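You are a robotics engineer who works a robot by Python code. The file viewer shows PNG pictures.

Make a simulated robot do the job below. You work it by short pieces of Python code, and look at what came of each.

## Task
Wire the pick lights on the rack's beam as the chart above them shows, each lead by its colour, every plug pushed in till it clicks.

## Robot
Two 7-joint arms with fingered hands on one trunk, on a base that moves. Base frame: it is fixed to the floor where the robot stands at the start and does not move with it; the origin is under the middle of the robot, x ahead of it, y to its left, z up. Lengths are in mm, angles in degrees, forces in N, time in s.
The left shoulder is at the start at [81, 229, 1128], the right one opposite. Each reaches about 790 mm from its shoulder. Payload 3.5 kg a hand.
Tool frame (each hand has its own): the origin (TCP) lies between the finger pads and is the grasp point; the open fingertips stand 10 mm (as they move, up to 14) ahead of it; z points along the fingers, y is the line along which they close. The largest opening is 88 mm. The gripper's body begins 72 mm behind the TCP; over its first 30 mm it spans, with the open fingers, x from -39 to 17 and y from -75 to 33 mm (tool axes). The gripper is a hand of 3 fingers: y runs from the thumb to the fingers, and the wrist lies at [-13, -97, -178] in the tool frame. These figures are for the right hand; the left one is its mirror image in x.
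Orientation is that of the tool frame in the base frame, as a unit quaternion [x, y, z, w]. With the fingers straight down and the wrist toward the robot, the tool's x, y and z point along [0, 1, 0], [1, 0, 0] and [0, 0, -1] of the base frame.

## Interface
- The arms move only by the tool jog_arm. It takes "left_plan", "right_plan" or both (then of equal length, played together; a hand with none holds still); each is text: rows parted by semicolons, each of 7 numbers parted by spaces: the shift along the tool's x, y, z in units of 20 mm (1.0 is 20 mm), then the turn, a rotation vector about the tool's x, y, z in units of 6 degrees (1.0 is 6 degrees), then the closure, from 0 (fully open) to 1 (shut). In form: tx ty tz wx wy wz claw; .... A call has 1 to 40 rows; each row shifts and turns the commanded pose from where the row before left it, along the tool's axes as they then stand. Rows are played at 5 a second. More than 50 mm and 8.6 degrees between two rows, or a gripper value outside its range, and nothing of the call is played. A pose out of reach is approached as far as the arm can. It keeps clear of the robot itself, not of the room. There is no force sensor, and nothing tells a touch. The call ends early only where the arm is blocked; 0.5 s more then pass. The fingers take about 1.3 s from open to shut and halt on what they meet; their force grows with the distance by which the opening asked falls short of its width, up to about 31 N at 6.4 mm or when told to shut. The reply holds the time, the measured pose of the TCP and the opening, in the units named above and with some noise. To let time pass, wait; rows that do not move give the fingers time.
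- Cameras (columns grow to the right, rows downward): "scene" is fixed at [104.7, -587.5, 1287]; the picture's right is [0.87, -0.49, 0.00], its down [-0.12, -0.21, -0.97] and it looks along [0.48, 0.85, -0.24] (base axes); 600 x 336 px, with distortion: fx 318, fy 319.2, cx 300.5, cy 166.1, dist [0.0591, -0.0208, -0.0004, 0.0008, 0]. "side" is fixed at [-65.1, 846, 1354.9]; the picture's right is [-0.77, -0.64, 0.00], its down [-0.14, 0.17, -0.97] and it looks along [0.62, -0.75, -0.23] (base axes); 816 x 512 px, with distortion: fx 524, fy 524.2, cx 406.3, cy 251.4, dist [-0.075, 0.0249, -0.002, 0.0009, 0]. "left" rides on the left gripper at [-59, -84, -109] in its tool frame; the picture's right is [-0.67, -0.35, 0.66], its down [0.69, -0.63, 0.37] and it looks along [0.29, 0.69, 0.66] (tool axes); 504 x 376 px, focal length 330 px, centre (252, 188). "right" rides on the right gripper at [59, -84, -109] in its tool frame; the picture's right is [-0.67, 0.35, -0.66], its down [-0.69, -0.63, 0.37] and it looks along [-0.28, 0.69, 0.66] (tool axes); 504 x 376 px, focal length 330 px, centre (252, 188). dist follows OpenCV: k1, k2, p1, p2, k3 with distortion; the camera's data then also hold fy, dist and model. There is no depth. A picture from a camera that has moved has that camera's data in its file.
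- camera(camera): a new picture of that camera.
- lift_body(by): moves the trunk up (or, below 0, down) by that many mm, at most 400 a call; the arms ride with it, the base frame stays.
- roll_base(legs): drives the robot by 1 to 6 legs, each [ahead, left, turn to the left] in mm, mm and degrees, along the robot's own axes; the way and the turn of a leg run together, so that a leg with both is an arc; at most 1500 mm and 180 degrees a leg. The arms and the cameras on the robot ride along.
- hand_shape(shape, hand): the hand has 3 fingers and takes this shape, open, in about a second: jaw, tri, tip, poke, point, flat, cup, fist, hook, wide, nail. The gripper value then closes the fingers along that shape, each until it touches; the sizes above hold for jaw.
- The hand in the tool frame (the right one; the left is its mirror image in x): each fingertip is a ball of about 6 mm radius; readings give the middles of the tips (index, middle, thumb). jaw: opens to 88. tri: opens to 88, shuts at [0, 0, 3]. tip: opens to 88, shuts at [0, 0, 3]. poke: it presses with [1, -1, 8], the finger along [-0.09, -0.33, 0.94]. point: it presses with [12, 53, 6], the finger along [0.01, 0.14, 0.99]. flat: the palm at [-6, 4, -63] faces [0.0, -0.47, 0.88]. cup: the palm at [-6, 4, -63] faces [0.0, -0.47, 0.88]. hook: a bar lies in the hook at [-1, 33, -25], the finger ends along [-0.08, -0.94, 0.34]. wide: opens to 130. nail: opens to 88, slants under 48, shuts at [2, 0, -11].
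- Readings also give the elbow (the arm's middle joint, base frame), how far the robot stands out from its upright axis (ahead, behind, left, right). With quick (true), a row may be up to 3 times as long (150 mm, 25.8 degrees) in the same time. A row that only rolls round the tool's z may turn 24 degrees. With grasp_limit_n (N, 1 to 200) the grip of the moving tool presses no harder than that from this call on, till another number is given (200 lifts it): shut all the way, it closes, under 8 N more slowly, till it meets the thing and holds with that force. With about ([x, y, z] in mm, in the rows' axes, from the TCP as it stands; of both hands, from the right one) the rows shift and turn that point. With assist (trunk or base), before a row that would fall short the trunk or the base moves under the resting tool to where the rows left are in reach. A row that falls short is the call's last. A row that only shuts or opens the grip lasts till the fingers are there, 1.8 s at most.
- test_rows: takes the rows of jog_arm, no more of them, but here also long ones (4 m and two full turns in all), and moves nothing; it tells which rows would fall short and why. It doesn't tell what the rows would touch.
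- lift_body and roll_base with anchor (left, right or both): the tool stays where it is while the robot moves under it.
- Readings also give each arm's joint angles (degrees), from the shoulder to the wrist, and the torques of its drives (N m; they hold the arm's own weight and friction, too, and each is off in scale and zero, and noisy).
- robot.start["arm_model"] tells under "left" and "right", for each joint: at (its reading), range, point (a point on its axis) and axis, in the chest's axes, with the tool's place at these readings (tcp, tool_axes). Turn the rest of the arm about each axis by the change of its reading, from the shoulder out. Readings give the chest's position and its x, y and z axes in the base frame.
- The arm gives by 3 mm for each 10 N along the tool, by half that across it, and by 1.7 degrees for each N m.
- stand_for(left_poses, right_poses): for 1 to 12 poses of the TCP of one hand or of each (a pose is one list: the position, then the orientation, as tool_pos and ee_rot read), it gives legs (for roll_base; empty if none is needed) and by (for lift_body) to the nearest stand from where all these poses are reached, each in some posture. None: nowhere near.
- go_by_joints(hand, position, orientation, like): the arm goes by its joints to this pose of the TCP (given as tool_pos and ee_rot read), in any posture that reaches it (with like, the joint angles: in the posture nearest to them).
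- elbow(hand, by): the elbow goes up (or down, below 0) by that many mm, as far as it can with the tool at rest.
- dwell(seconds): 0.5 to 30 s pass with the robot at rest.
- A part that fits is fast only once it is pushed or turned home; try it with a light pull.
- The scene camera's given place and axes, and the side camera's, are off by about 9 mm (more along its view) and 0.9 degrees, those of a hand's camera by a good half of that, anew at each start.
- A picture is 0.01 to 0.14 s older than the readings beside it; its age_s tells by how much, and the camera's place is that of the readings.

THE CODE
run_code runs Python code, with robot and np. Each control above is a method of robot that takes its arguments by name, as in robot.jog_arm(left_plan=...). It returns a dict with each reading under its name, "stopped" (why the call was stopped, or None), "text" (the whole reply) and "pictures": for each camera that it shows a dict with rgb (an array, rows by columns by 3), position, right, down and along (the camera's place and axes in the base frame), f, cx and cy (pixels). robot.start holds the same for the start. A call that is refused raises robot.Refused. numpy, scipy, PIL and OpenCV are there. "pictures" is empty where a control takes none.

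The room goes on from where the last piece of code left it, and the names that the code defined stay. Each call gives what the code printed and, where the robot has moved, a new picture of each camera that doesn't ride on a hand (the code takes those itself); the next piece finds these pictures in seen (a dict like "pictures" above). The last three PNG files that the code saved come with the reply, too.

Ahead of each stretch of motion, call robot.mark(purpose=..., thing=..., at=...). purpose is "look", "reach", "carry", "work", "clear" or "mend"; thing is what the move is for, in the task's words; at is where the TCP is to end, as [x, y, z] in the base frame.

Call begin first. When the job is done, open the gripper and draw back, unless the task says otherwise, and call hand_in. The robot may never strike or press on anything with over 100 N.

Request:
begin()

```text
The code runs in /workdir/runs/start0.
time: 0.0
left_tool_pos: [292.7, 179.7, 1343.9]
left_ee_rot: [0.707, 0.707, -0.002, 0.0]
left_opening: 87.6
left_shape: jaw
left_fingertips: [[-4.7, 50.1, 2.8], [8.7, 49.3, 2.2], [0.0, -50.4, 1.1]]
left_joint angles: [167.8, 78.4, -79.7, 102.3, -116.6, 145.0, -172.5]
left_joint torques: [4.09, -3.21, 1.89, -4.07, -0.28, -0.27, 0.01]
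left_elbow: [156.7, 419.9, 1350.3]
right_tool_pos: [340.8, -39.2, 1316.6]
right_ee_rot: [0.707, 0.708, -0.002, -0.001]
right_opening: 87.7
right_shape: jaw
right_fingertips: [[5.3, 49.5, 2.7], [-9.1, 49.6, 3.0], [0.2, -50.2, 1.1]]
right_joint angles: [159.6, 55.5, -76.5, 95.2, -112.3, 129.8, -149.3]
right_joint torques: [6.6, 1.26, 2.73, -3.89, -0.3, -0.24, 0.03]
right_elbow: [217.6, -316.4, 1383.6]
trunk travel left (down, up): [-178.0, 276.0]
robot x, y, heading: [-0.9, 2.4, -0.1]
stands out: [405.0, 230.0, 486.0, 377.0]
chest position: [33.3, 0.6, 1098.3]
chest axes: [[0.9793, -0.0001, -0.2024], [0.0, 1.0, -0.0006], [0.2024, 0.0006, 0.9793]]
at 0 s; pictures: scene, side
```

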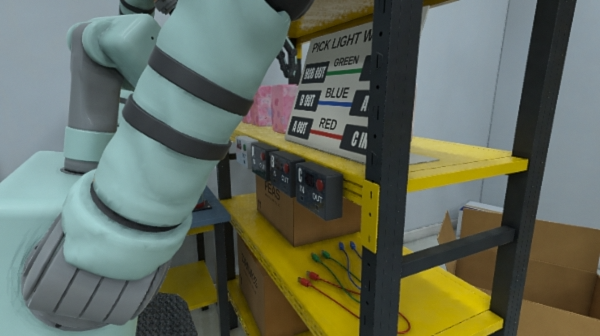

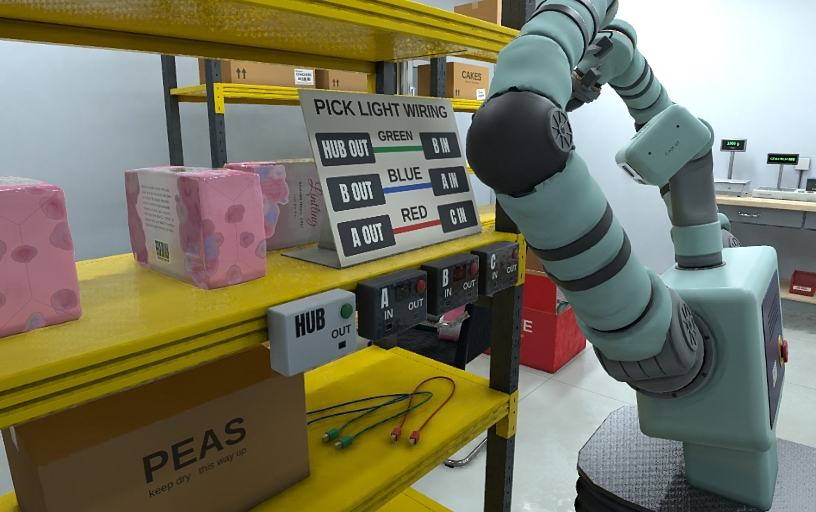

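```python
import numpy as np, cv2, json
from PIL import Image
print(robot.start.keys())
print(json.dumps(robot.start['arm_model'],default=str))
print(robot.start['text'])
P={}
for c in ['scene','side','left','right']:
    r=robot.camera(camera=c)
    p=r['pictures'][c]; P[c]=p
    print(c,{k:v for k,v in p.items() if k!='rgb'})
def save(img,name,s=1,crop=None):
    a=img if crop is None else img[crop[1]:crop[3],crop[0]:crop[2]]
    a=cv2.resize(np.ascontiguousarray(a),None,fx=s,fy=s,interpolation=cv2.INTER_CUBIC)
    Image.fromarray(a).save(name)
save(np.hstack([P['left']['rgb'],P['right']['rgb']]),'h.png',1.5)
save(P['scene']['rgb'],'a.png',4,(200,100,450,336))
save(P['side']['rgb'],'b.png',4,(250,220,550,480))
```

```text
dict_keys(['stopped', 'text', 'time', 'left_tool_pos', 'left_ee_rot', 'left_opening', 'left_shape', 'left_fingertips', 'left_joint angles', 'left_joint torques', 'left_elbow', 'right_tool_pos', 'right_ee_rot', 'right_opening', 'right_shape', 'right_fingertips', 'right_joint angles', 'right_joint torques', 'right_elbow', 'trunk travel left (down, up)', 'robot x, y, heading', 'stands out', 'chest position', 'chest axes', 'pictures', 'arm_model'])
{"left": {"at": [167.82, 78.44, -79.67, 102.34, -116.63, 144.99, -172.52], "range": [[-66.0, 170.0], [-23.0, 147.0], [-147.0, 147.0], [2.0, 144.0], [-164.0, 164.0], [-164.0, 164.0], [-172.0, 172.0]], "point": [[37.2, 172.4, 0.9], [41.3, 228.1, 38.6], [50.3, 291.2, 102.6], [71.5, 417.8, 272.3], [72.9, 355.8, 345.4], [69.7, 191.4, 449.2], [111.0, 191.4, 412.9]], "axis": [[0.0008, -0.9552, -0.2961], [-0.978, -0.0626, 0.1992], [-0.0997, -0.6982, -0.7089], [0.995, -0.0664, -0.0746], [0.0163, 0.8455, -0.5337], [-0.3018, 0.8588, 0.4141], [-0.7517, 0.0003, 0.6595]], "slides": [false, false, false, false, false, false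, false], "tcp": [200.7, 178.6, 294.8], "tool_axes": [[-0.0002, 1.0, -0.0006], [0.9791, 0.0003, 0.2035], [0.2035, -0.0006, -0.9791]]}, "right": {"at": [159.63, 55.5, -76.48, 95.24, -112.32, 129.82, -149.3], "range": [[-66.0, 170.0], [-23.0, 147.0], [-147.0, 147.0], [2.0, 144.0], [-164.0, 164.0], [-164.0, 164.0], [-172.0, 172.0]], "point": [[37.3, -173.6, 0.7], [44.1, -229.6, 37.6], [68.6, -263.5, 117.6], [125.4, -316.1, 315.8], [130.0, -237.6, 370.7], [123.2, -52.9, 431.0], [164.5, -52.8, 394.7]], "axis": [[-0.0006, -0.9555, 0.295], [0.9383, -0.1026, -0.3303], [0.271, -0.3753, 0.8864], [-0.9625, -0.1156, 0.2454], [-0.0351, 0.9501, 0.31], [0.0835, 0.7454, -0.6614], [0.7511, 0.0011, -0.6601]], "slides": [false, false, false, false, false, false, false], "tcp": [254.1, -40.0, 276.5], "tool_axes": [[-0.0005, 1.0, 0.0011], [0.9793, 0.0002, 0.2026], [0.2026, 0.0012, -0.9793]]}}
time: 0.0
left_tool_pos: [292.7, 179.7, 1343.9]
left_ee_rot: [0.707, 0.707, -0.002, 0.0]
left_opening: 87.6
left_shape: jaw
left_fingertips: [[-4.7, 50.1, 2.8], [8.7, 49.3, 2.2], [0.0, -50.4, 1.1]]
left_joint angles: [167.8, 78.4, -79.7, 102.3, -116.6, 145.0, -172.5]
left_joint torques: [4.09, -3.21, 1.89, -4.07, -0.28, -0.27, 0.01]
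left_elbow: [156.7, 419.9, 1350.3]
right_tool_pos: [340.8, -39.2, 1316.6]
right_ee_rot: [0.707, 0.708, -0.002, -0.001]
right_opening: 87.7
right_shape: jaw
right_fingertips: [[5.3, 49.5, 2.7], [-9.1, 49.6, 3.0], [0.2, -50.2, 1.1]]
right_joint angles: [159.6, 55.5, -76.5, 95.2, -112.3, 129.8, -149.3]
right_joint torques: [6.6, 1.26, 2.73, -3.89, -0.3, -0.24, 0.03]
right_elbow: [217.6, -316.4, 1383.6]
trunk travel left (down, up): [-178.0, 276.0]
robot x, y, heading: [-0.9, 2.4, -0.1]
stands out: [405.0, 230.0, 486.0, 377.0]
chest position: [33.3, 0.6, 1098.3]
chest axes: [[0.9793, -0.0001, -0.2024], [0.0, 1.0, -0.0006], [0.2024, 0.0006, 0.9793]]
scene {'position': array([ 104.7, -587.5, 1287. ]), 'right': array([ 0.8706, -0.492 ,  0.    ]), 'down': array([-0.1177, -0.2083, -0.971 ]), 'along': array([ 0.4777,  0.8453, -0.2393]), 'f': 318.0, 'cx': 300.5, 'cy': 166.1, 'fy': 319.2, 'dist': array([ 0.0591, -0.0208, -0.0004,  0.0008,  0.    ]), 'model': 'radial', 'age_s': 0.078}
side {'position': array([ -65.1,  846. , 1354.9]), 'right': array([-0.7714, -0.6363,  0.    ]), 'down': array([-0.1435,  0.174 , -0.9742]), 'along': array([ 0.6199, -0.7516, -0.2255]), 'f': 524.0, 'cx': 406.3, 'cy': 251.4, 'fy': 524.2, 'dist': array([-0.075 ,  0.0249, -0.002 ,  0.0009,  0.    ]), 'model': 'radial', 'age_s': 0.091}
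left {'position': array([ 209.5,  122.7, 1455. ]), 'right': array([-0.3482, -0.6714, -0.6542]), 'down': array([-0.6301,  0.6843, -0.3668]), 'along': array([ 0.694 ,  0.2845, -0.6615]), 'f': 330.2, 'cx': 252.0, 'cy': 188.0, 'age_s': 0.036}
right {'position': array([ 256.8,   20.5, 1424.5]), 'right': array([ 0.35  , -0.6703,  0.6543]), 'down': array([-0.63  , -0.6854, -0.3652]), 'along': array([ 0.6933, -0.2844, -0.6622]), 'f': 330.2, 'cx': 252.0, 'cy': 188.0, 'age_s': 0.038}
at 0 s; pictures: h.png, a.png, b.png
```

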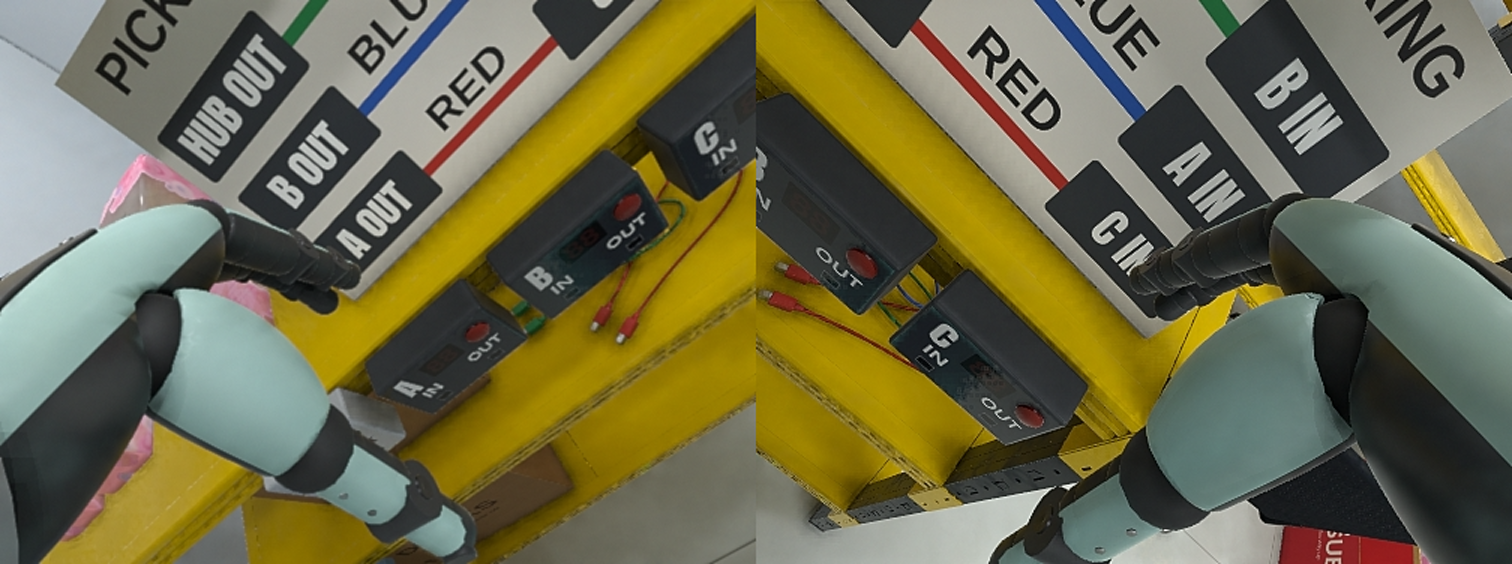

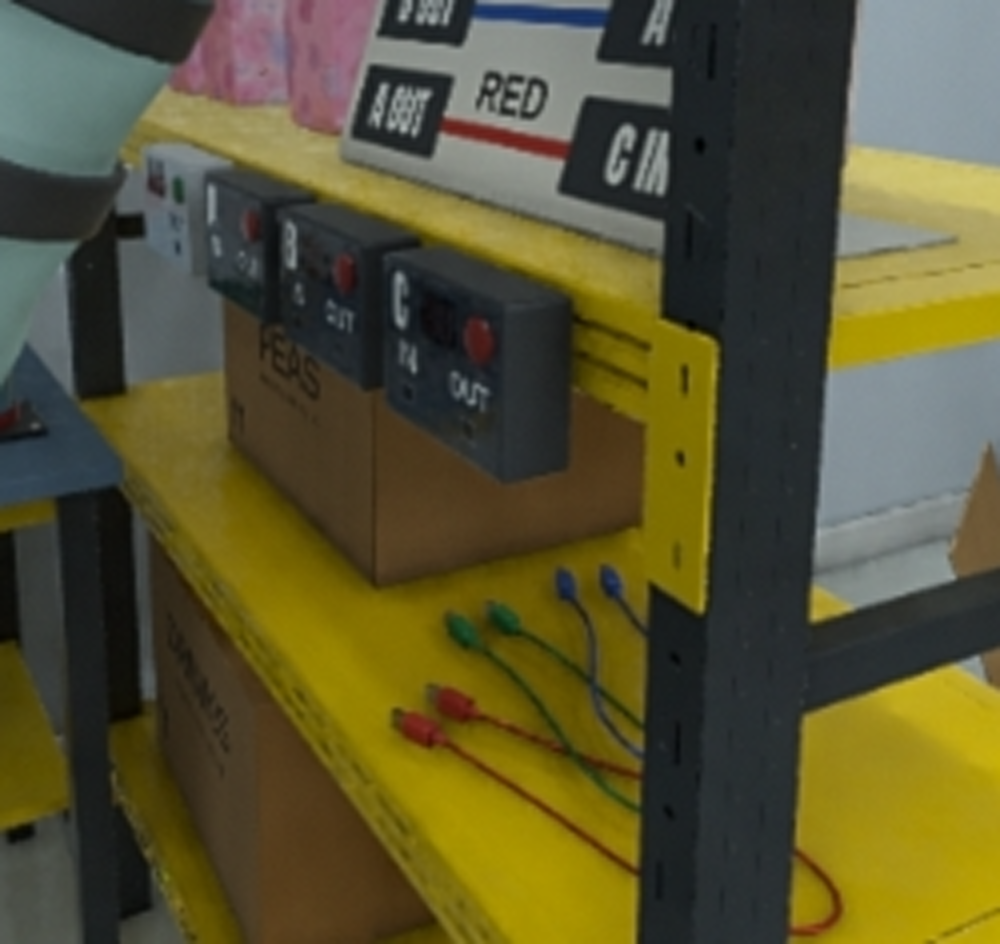

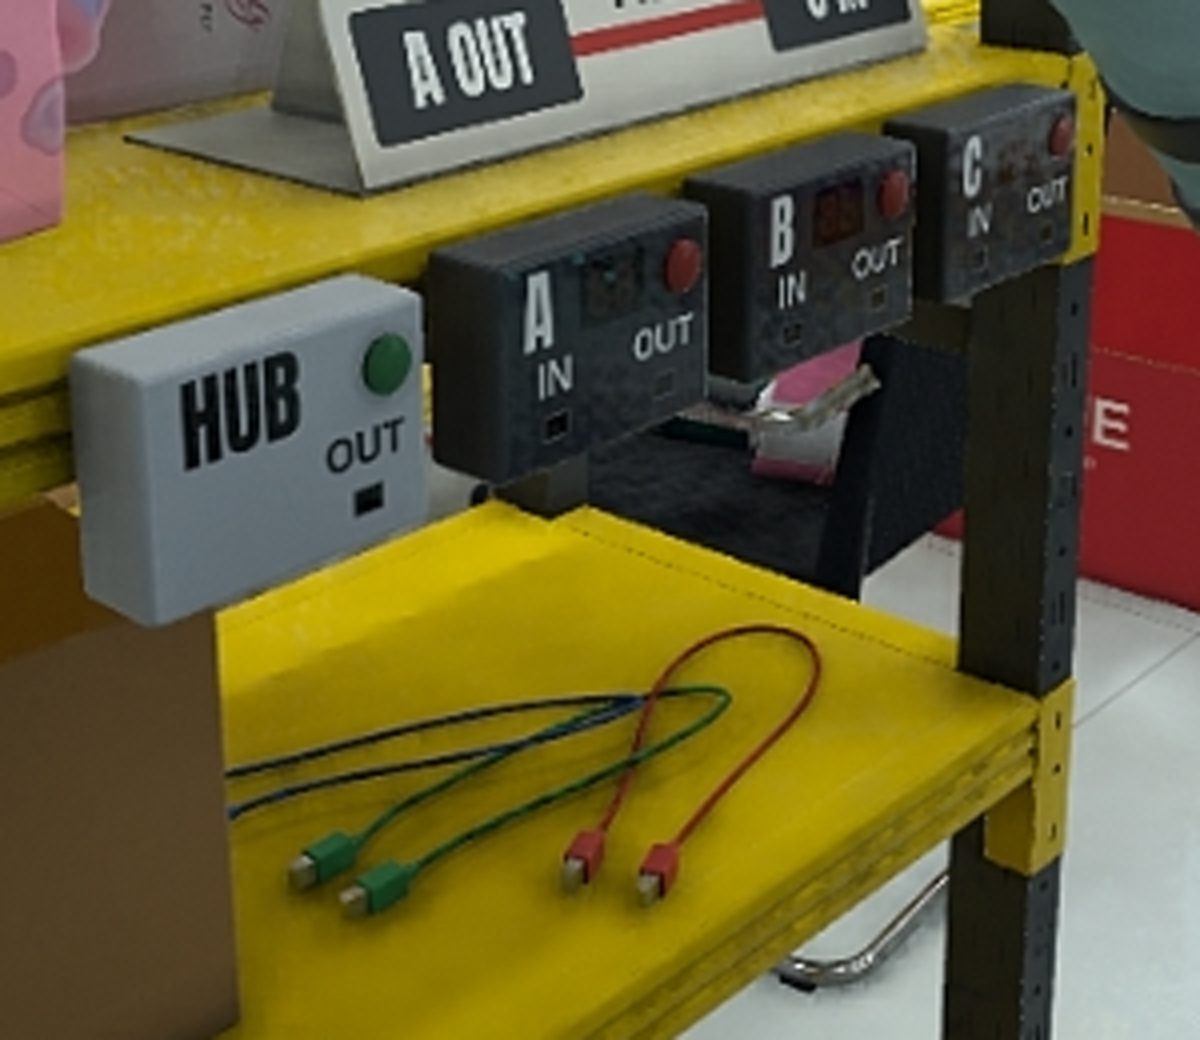

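```python
from scipy.spatial.transform import Rotation as Rot
from scipy.optimize import least_squares
def snap(c,n=1):
    ps=[robot.camera(camera=c)['pictures'][c] for _ in range(n)]
    p=dict(ps[-1]); p['rgb']=np.mean([q['rgb'].astype(float) for q in ps],0).round().astype(np.uint8)
    for k in ['position','right','down','along']:
        p[k]=np.mean([np.array(q[k]) for q in ps],0)
    return p
def KD(p):
    K=np.array([[p['f'],0,p['cx']],[0,p.get('fy',p['f']),p['cy']],[0,0,1.]])
    D=np.array(p.get('dist',[0,0,0,0,0]),float)
    return K,D
def Rc(p):
    M=np.array([p['right'],p['down'],p['along']],float)
    u,s,vt=np.linalg.svd(M); return u@vt
def ray(p,uv):
    K,D=KD(p)
    n=cv2.undistortPoints(np.array([[uv]],float),K,D)[0,0]
    d=Rc(p).T@np.array([n[0],n[1],1.]); return np.array(p['position'],float),d/np.linalg.norm(d)
def proj(p,X):
    K,D=KD(p); X=np.atleast_2d(np.array(X,float))
    Xc=(X-p['position'])@Rc(p).T
    return cv2.projectPoints(Xc,np.zeros(3),np.zeros(3),K,D)[0][:,0,:]
def tri(obs):
    A=np.zeros((3,3));b=np.zeros(3);rs=[]
    for p,uv in obs:
        o,d=ray(p,uv);M=np.eye(3)-np.outer(d,d);A+=M;b+=M@o;rs.append((o,M))
    X=np.linalg.solve(A,b)
    return X,[round(float(np.linalg.norm(M@(X-o))),1) for o,M in rs]
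def onplane(p,uv,ax,val):
    o,d=ray(p,uv);return o+d*(val-o[ax])/d[ax]
def zoom(p,crop,s,name,step=10,gamma=1.0,pts=None,grid=True):
    img=p['rgb'] if isinstance(p,dict) else p
    x0,y0,x1,y1=crop
    a=img[y0:y1,x0:x1].astype(float)
    a=(255*(a/255)**gamma).astype(np.uint8)
    a=cv2.resize(a,None,fx=s,fy=s,interpolation=cv2.INTER_CUBIC)
    if grid:
      for x in range(-(-x0//step)*step,x1,step):
        X=int((x-x0+.5)*s);cv2.line(a,(X,0),(X,8),(255,255,255),1);cv2.putText(a,str(x),(X-12,20),0,0.38,(255,255,255),1)
      for y in range(-(-y0//step)*step,y1,step):
        Y=int((y-y0+.5)*s);cv2.line(a,(0,Y),(8,Y),(255,255,255),1);cv2.putText(a,str(y),(10,Y+4),0,0.38,(255,255,255),1)
    if pts is not None:
        for u,v in pts: cv2.circle(a,(int((u-x0+.5)*s),int((v-y0+.5)*s)),2,(255,0,255),-1)
    if name: Image.fromarray(a).save(name)
    return a
np.set_printoptions(precision=1,suppress=True,linewidth=160)
P0={c:snap(c,8) for c in ['scene','side','left','right']}
zoom(P0['side'],(260,230,530,390),5,'a.png',gamma=.6)
zoom(P0['scene'],(230,130,350,230),10,'b.png',gamma=.6)
zoom(P0['left'],(230,10,504,290),4,'c.png',gamma=.6)
```

```text
at 0 s; pictures: a.png, b.png, c.png
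```

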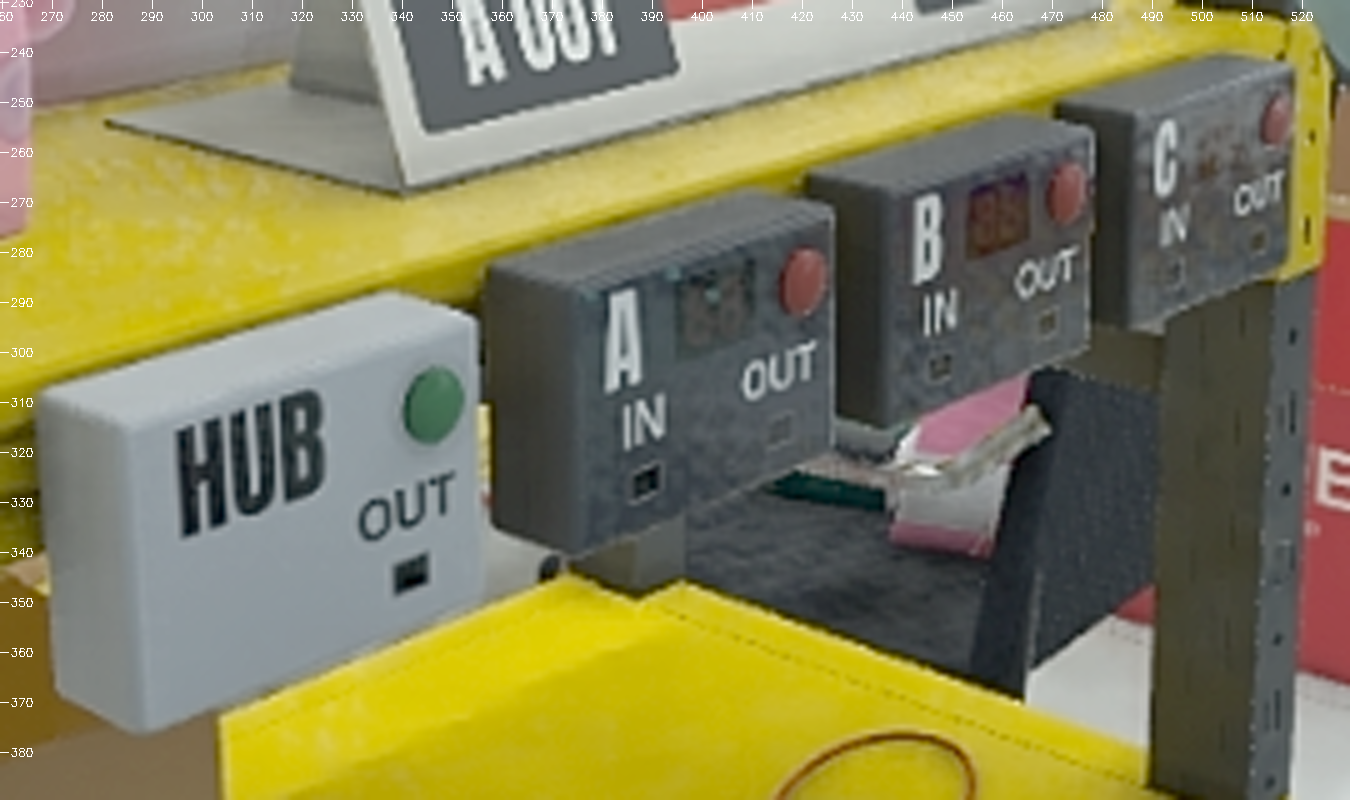

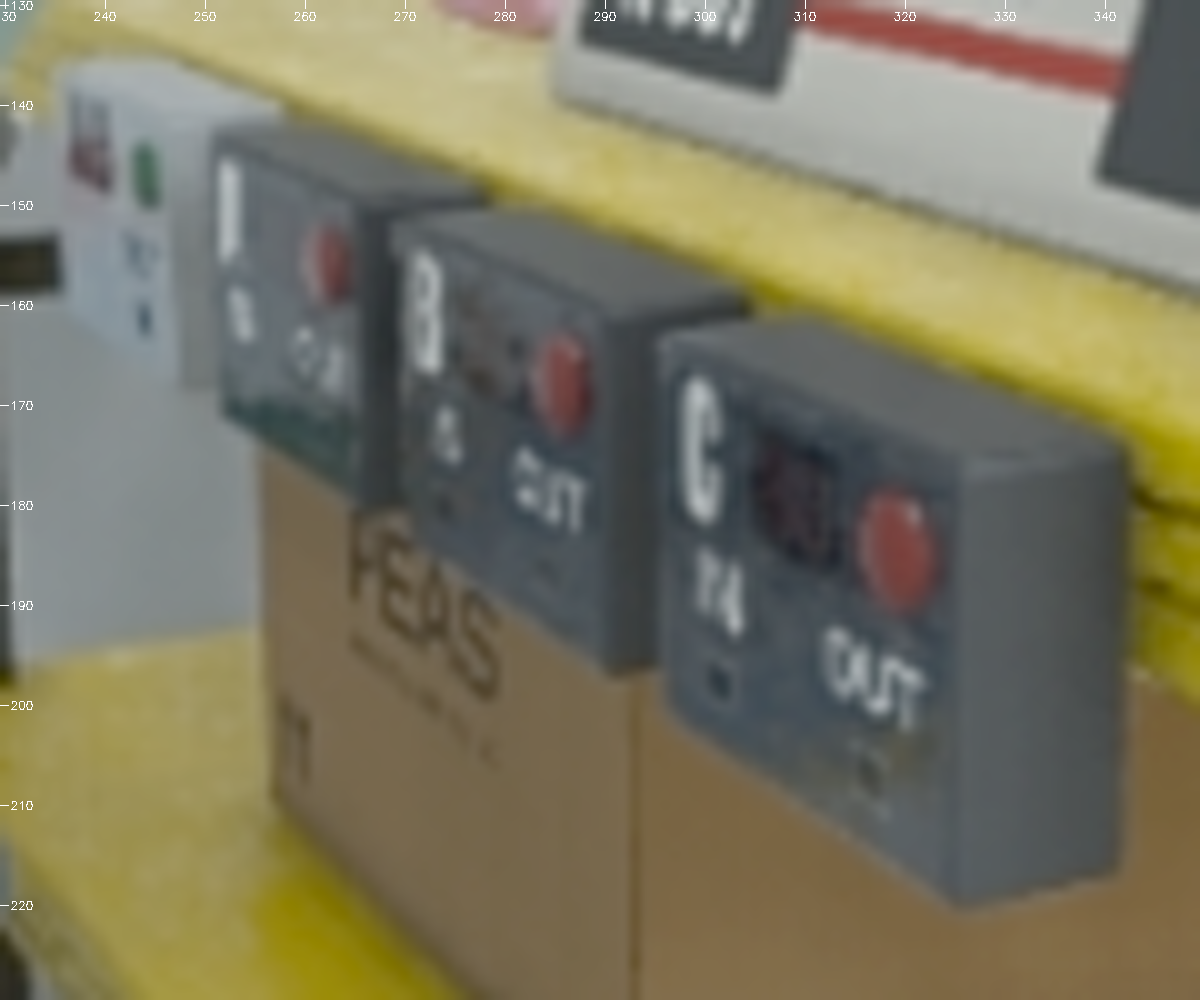

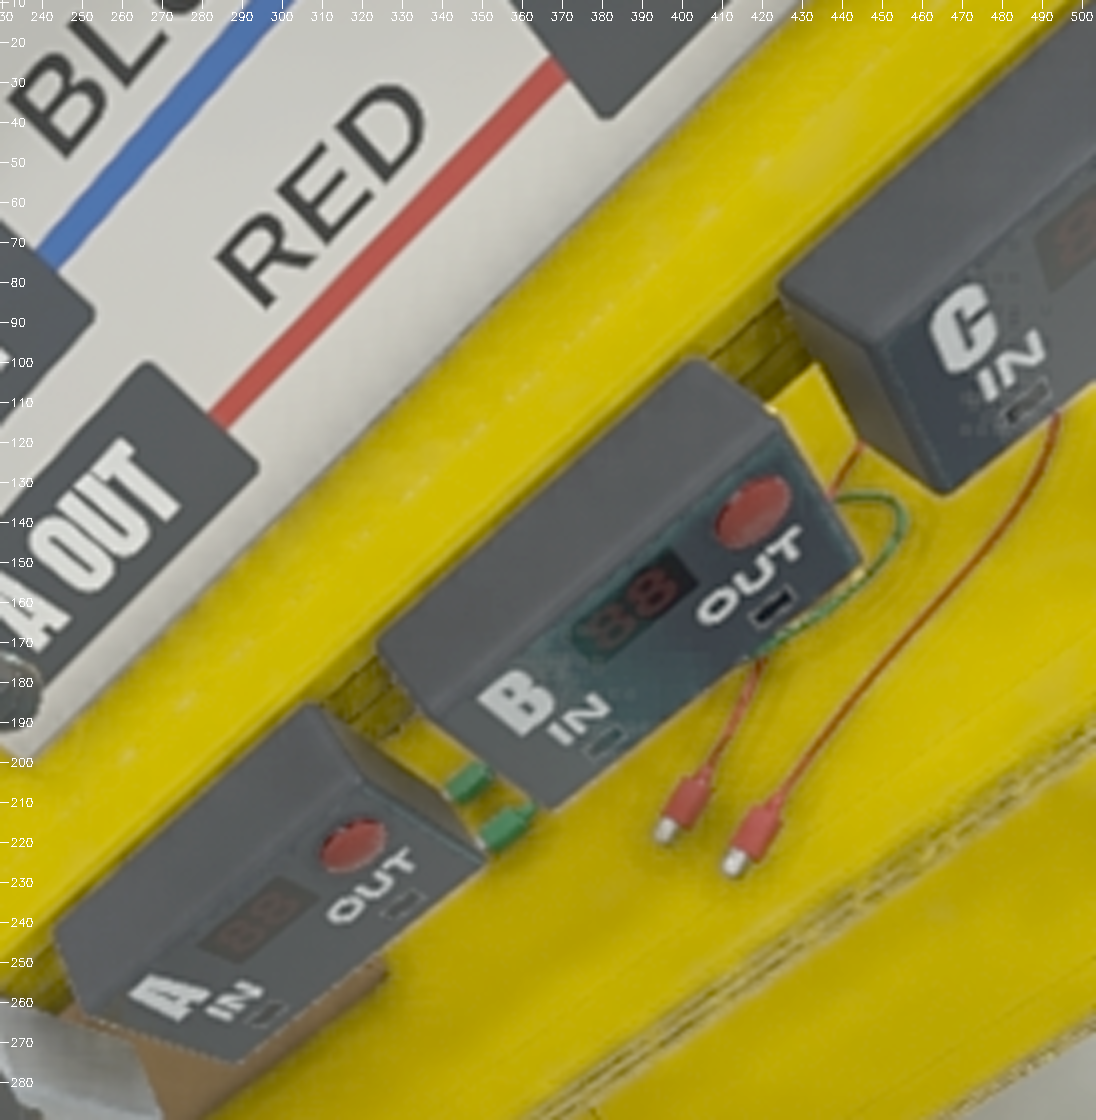

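```python
zoom(P0['right'],(0,50,240,320),4,'a.png',gamma=.6)
zoom(P0['scene'],(280,230,420,336),9,'b.png',gamma=.7)
zoom(P0['side'],(295,365,465,460),8,'c.png',gamma=.7)
```

```text
at 0 s; pictures: a.png, b.png, c.png
```

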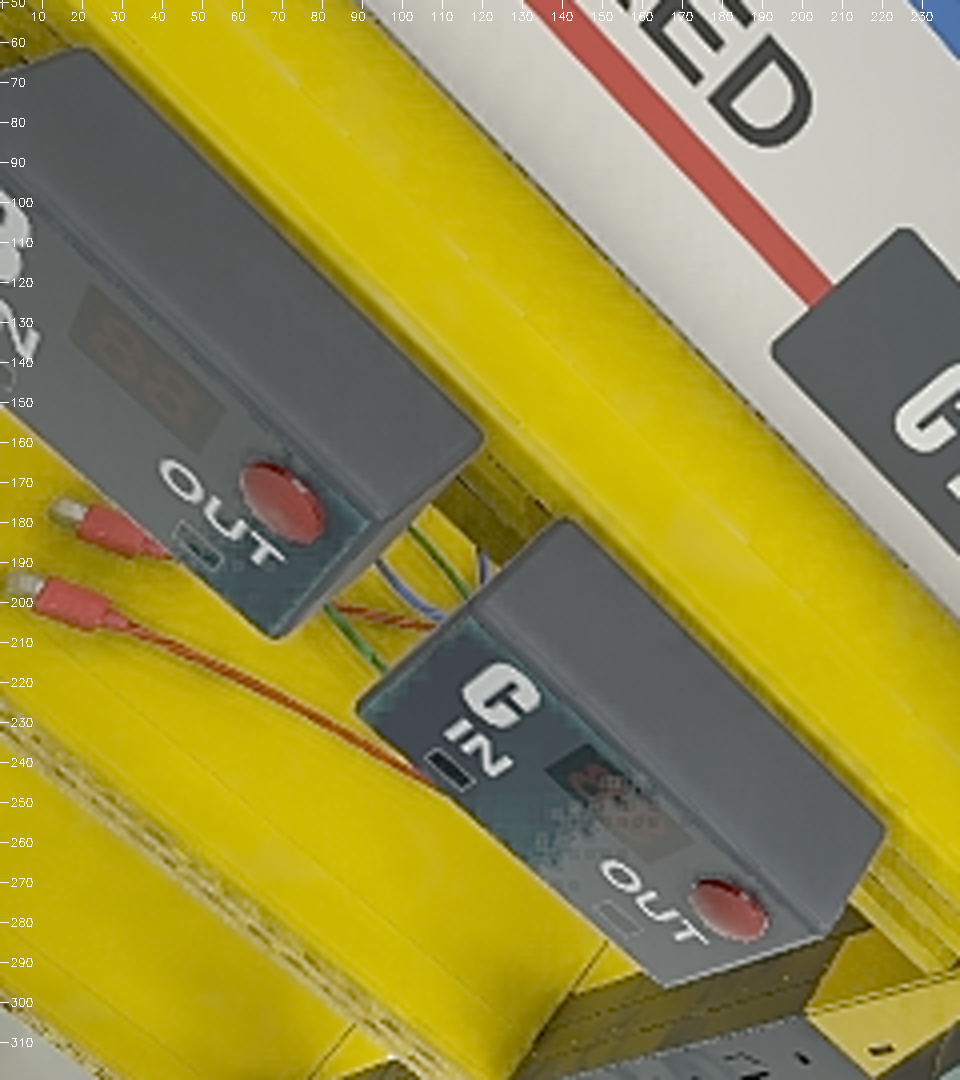

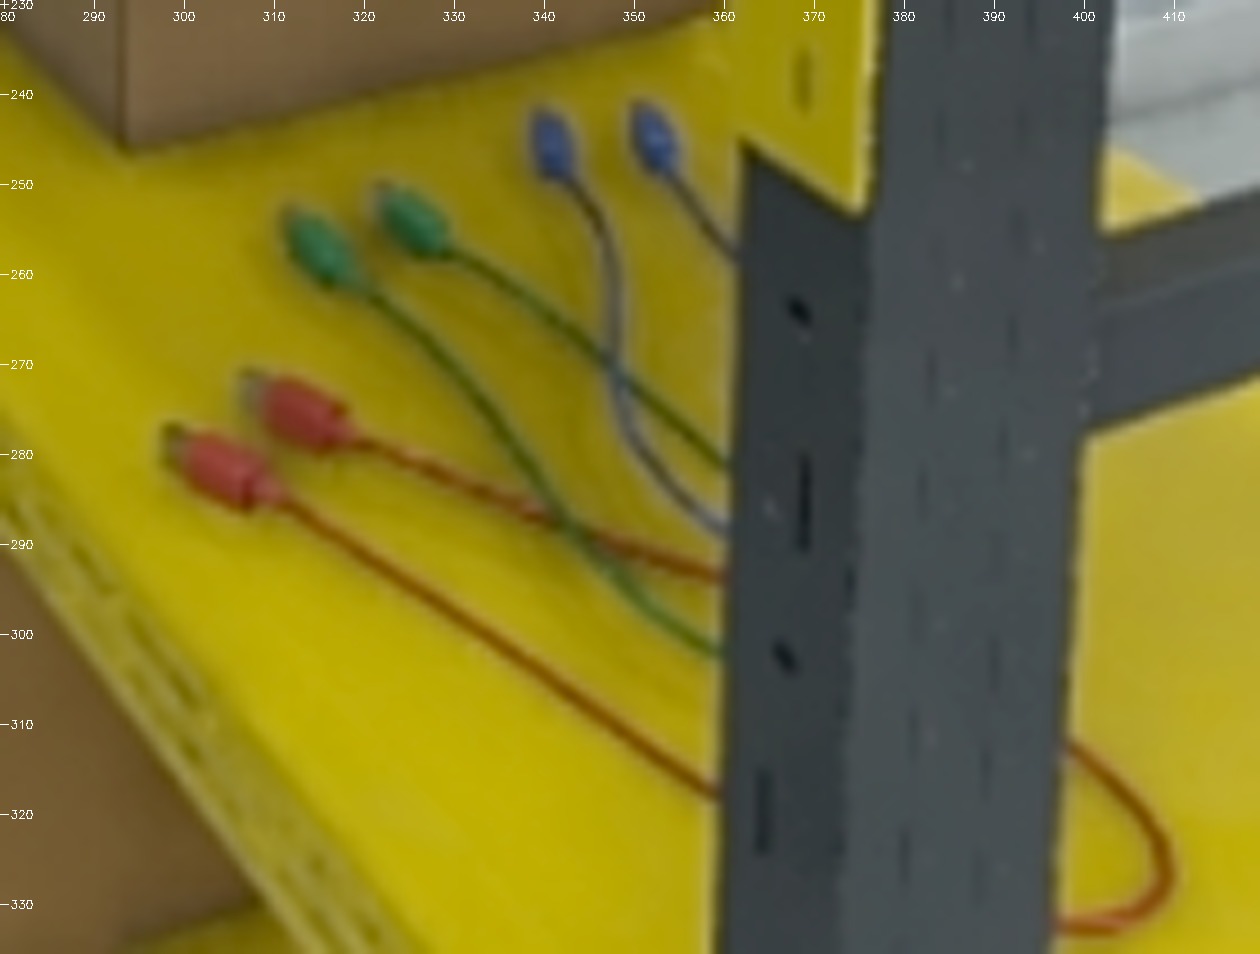

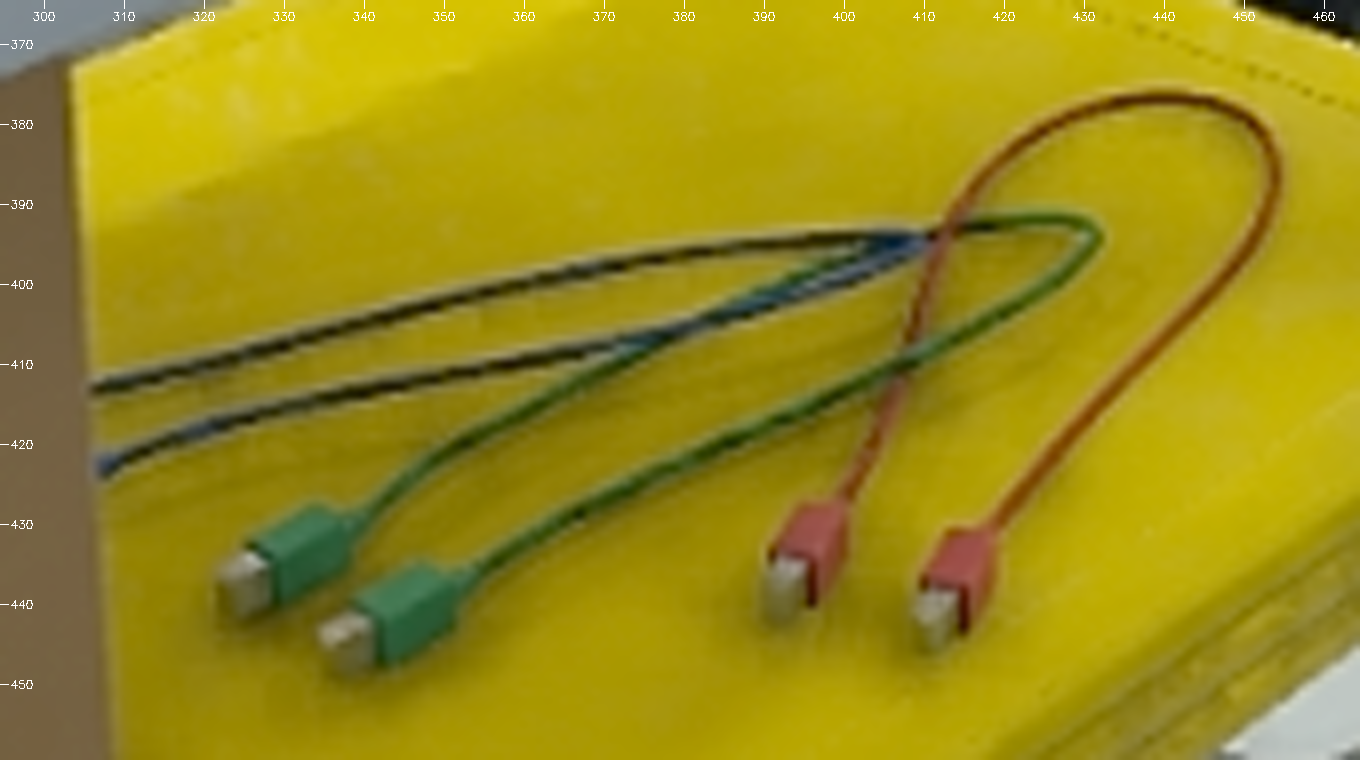

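```python
O={'side':dict(HO=(341.7,344.3),AI=(388.7,325.9),AO=(415.5,315.9),BI=(447.5,302.9),BO=(468.9,293.9),CI=(494.7,284.1),CO=(511.3,277.9),Hb=(346.1,310.3),Ab=(419.9,285.9),Bb=(472.7,267.9),Cb=(514.7,253.1),r1=(414.3,436.4),r2=(395.5,433.1),g1=(345.1,441),g2=(332.1,433.9)),
'scene':dict(HO=(244,161.4),Hb=(244.1,147.1),Ab=(262.4,155.9),Bb=(285.8,168),Cb=(319.2,184.3),CI=(301.4,197.8),CO=(316.4,207.1),BI=(274.1,180.2),BO=(284,186.5),r1=(304.2,281.9),r2=(312.8,275.3),g1=(315,257.2),g2=(325.3,254.2)),
'left':dict(AI=(295.8,263.3),AO=(330,236),BI=(380.5,194.8),BO=(422.5,161.3),CI=(486,111.3),Ab=(317.8,220.8),Bb=(417.5,137.5),r1=(418.3,218.3),r2=(401,210.3),g1=(356.5,216.3),g2=(346.5,204.5)),
'right':dict(BO=(49,186.8),CI=(112,242),CO=(153.8,279),Bb=(70.3,175),Cb=(182,277),r1=(17.5,200.3),r2=(27,181.8))}
names=list(O['side'])
X0={n:tri([(P0[c],O[c][n]) for c in O if n in O[c]]) for n in names}
for n in names: print(n,X0[n])
def corr(p,d):
    q=dict(p);R=Rc(p); 
    q['position']=np.array(p['position'])+R.T@d[:3]
    R2=Rot.from_rotvec(np.radians(d[3:])).as_matrix()@R
    q['right'],q['down'],q['along']=R2; return q
cams=list(O)
sig={'side':[5,5,8,.55,.55,.55],'scene':[5,5,8,.55,.55,.55],'left':[3,3,4,.3,.3,.3],'right':[3,3,4,.3,.3,.3]}
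def res(x):
    r=[];X=x[24:].reshape(-1,3)
    for i,c in enumerate(cams):
        d=x[6*i:6*i+6];q=corr(P0[c],d);r+=list(d/np.array(sig[c]))
        for n,uv in O[c].items(): r+=list((proj(q,X[names.index(n)])[0]-uv)/.4)
    return np.array(r)
s=least_squares(res,np.r_[np.zeros(24),np.concatenate([X0[n][0] for n in names])])
print(s.cost); np.set_printoptions(precision=2)
CD={c:s.x[6*i:6*i+6] for i,c in enumerate(cams)};print(CD)
X1={n:s.x[24+3*i:27+3*i] for i,n in enumerate(names)}
for n in names:print(n,X1[n])
Q0={c:corr(P0[c],CD[c]) for c in cams}
```

```text
HO (array([ 440.4,  374.1, 1058.6]), [3.4, 3.4])
AI (array([ 439.1,  283.7, 1066.6]), [5.3, 5.3])
AO (array([ 436.7,  221.1, 1065.6]), [5.3, 5.3])
BI (array([ 435.4,  134.3, 1060.2]), [5.3, 5.5, 7.6])
BO (array([ 429.7,   69. , 1060.1]), [3.7, 3.6, 10.7, 8.3])
CI (array([ 427. ,  -17.6, 1058.5]), [4.8, 3.7, 10.9, 8.3])
CO (array([ 421.6,  -85.8, 1058.1]), [3.9, 2.5, 5.3])
Hb (array([ 439.3,  364.8, 1107. ]), [3.3, 3.3])
Ab (array([ 436.4,  209.8, 1109.6]), [4.1, 5.1, 6.9])
Bb (array([ 429.7,   59.1, 1107.5]), [3.6, 3.2, 9.6, 7.5])
Cb (array([ 421.2,  -95.9, 1108. ]), [4.6, 2.2, 5.6])
r1 (array([515.3, 120. , 751.2]), [6.6, 7.5, 13.2, 9.3])
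r2 (array([552.7, 134.6, 751.5]), [6.0, 6.9, 12.7, 9.9])
g1 (array([616.5, 218. , 751.3]), [5.1, 7.2, 8.9])
g2 (array([656.8, 217.6, 751.7]), [5.9, 7.5, 10.5])
20.083923533437357
{'side': array([-3.73, -1.18, -5.64,  0.25, -0.06,  0.06]), 'scene': array([-2.87,  1.6 ,  9.5 , -0.24, -0.28, -0.37]), 'left': array([ 5.81,  0.05, -8.94,  0.18, -0.28,  0.23]), 'right': array([ 0.74, -5.25,  4.36, -0.2 , -0.28,  0.03])}
HO [ 444.19  377.13 1058.43]
AI [ 438.85  282.28 1059.36]
AO [ 437.    218.08 1057.97]
BI [ 434.41  131.08 1058.09]
BO [ 430.85   66.76 1059.19]
CI [ 427.57  -19.49 1058.14]
CO [ 424.89  -83.35 1057.9 ]
Hb [ 443.51  367.16 1106.88]
Ab [ 436.37  207.42 1106.81]
Bb [ 430.82   56.79 1106.75]
Cb [ 424.19  -93.66 1107.57]
r1 [515.95 119.42 750.65]
r2 [553.18 134.25 750.73]
g1 [614.45 217.58 748.8 ]
g2 [654.74 217.2  748.97]
at 0 s; pictures: none, as the robot has not moved
```

```python
S,Sc=Q0['side'],Q0['scene']
print('box corner',tri([(S,(309.5,478)),(Sc,(293.5,246.5))]))
zs=742
for n,uv in dict(b1=(340.8,245.8),b2=(352.3,245)).items(): X1[n]=onplane(Sc,uv,2,750);print(n,X1[n])
print('box edge',onplane(Sc,(357,232),2,zs))
print('shelf front',onplane(Sc,(281,285),2,zs),onplane(Sc,(320,335),2,zs),onplane(S,(420,455),2,zs),onplane(S,(505,397),2,zs))
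print('post',onplane(S,(490,387),2,zs),onplane(S,(509,393),2,zs))
print('shelf side',onplane(S,(397,347),2,zs))
print('C box',onplane(Sc,(325.5,220),0,424),onplane(Sc,(326,176),0,424),onplane(Sc,(342,173.5),1,-112))
print('beam',[onplane(Sc,uv,0,462) for uv in [(345,199),(345,175),(360,205)]])
for nm,pts in dict(red=[(419,430),(430,416),(446,400),(454,386),(450,379),(440,376.5),(425,380),(414,391),(408,407),(401,426)],green=[(353,436),(380,422),(408,409),(428,399),(432,394),(425,391.5),(400,395),(375,407),(350,420),(340,429)],blue=[(307,423),(320,418),(350,411),(380,405),(410,395),(400,394),(370,398),(340,405),(307,413)]).items():
    pp=np.array([onplane(S,uv,2,746) for uv in pts]);print(nm,pp[:,:2].round().tolist(),np.linalg.norm(np.diff(pp,axis=0),axis=1).sum())
# top view of the shelf
def topview(p,z,xr=(430,900),yr=(-260,380),s=1.5):
    xs=np.arange(xr[1],xr[0],-1/s);ys=np.arange(yr[1],yr[0],-1/s)
    G=np.stack(np.meshgrid(xs,ys,indexing='ij'),-1);G=np.concatenate([G,np.full(G.shape[:2]+(1,),z)],-1)
    uv=proj(p,G.reshape(-1,3)).reshape(G.shape[:2]+(2,)).astype(np.float32)
    a=cv2.remap(p['rgb'],uv[...,0],uv[...,1],cv2.INTER_CUBIC)
    st=50 if s<3 else 10
    for x in range(-(-int(xr[0])//st)*st,int(xr[1]),st):
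        Y=int((xr[1]-x)*s);cv2.line(a,(0,Y),(8,Y),(255,255,255),1);cv2.putText(a,str(x),(10,Y+4),0,.4,(255,255,255),1)
    for y in range(-(-int(yr[0])//st)*st,int(yr[1]),st):
        X=int((yr[1]-y)*s);cv2.line(a,(X,0),(X,8),(255,255,255),1);cv2.putText(a,str(y),(X-12,20),0,.4,(255,255,255),1)
    return a
Image.fromarray(topview(S,748)).save('a.png');Image.fromarray(topview(Sc,748)).save('b.png')
print(robot.test_rows(right_plan='0 0 5 0 0 0 0')['text'])
```

```text
box corner (array([594.32, 331.16, 739.17]), [2.8, 2.8])
b1 [733.72 237.77 750.  ]
b2 [772.17 222.39 750.  ]
box edge [864.93 308.4  742.  ]
shelf front [456.84 149.68 742.  ] [450.08 -61.99 742.  ] [476.79 150.93 742.  ] [ 461.53 -154.87  742.  ]
post [ 514.66 -175.58  742.  ] [ 463.61 -177.98  742.  ]
shelf side [ 847.38 -215.24  742.  ]
C box [ 424.   -116.76 1043.95] [ 424.   -116.49 1129.28] [ 463.57 -112.   1127.52]
beam [array([ 462.  , -125.25, 1081.17]), array([ 462.  , -123.24, 1127.44]), array([ 462.  , -168.16, 1083.13])]
red [[529.0, 88.0], [544.0, 29.0], [557.0, -50.0], [582.0, -118.0], [611.0, -142.0], [638.0, -137.0], [656.0, -98.0], [642.0, -36.0], [605.0, 30.0], [567.0, 100.0]] 541.0040586495403
green [[619.0, 192.0], [612.0, 117.0], [600.0, 37.0], [592.0, -27.0], [600.0, -52.0], [620.0, -51.0], [655.0, -0.0], [663.0, 78.0], [667.0, 153.0], [658.0, 191.0]] 522.04462037676
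blue [[728.0, 221.0], [722.0, 190.0], [693.0, 127.0], [660.0, 64.0], [637.0, -15.0], [658.0, -4.0], [699.0, 56.0], [729.0, 123.0], [760.0, 194.0]] 502.86460376941466
every row is in reach
right fingertips at the last pose, as now bent (base frame): [[388.0, -34.0, 1215.0], [389.0, -48.0, 1214.0], [289.0, -39.0, 1216.0]]
at 0 s; pictures: scene, side, a.png, b.png
```

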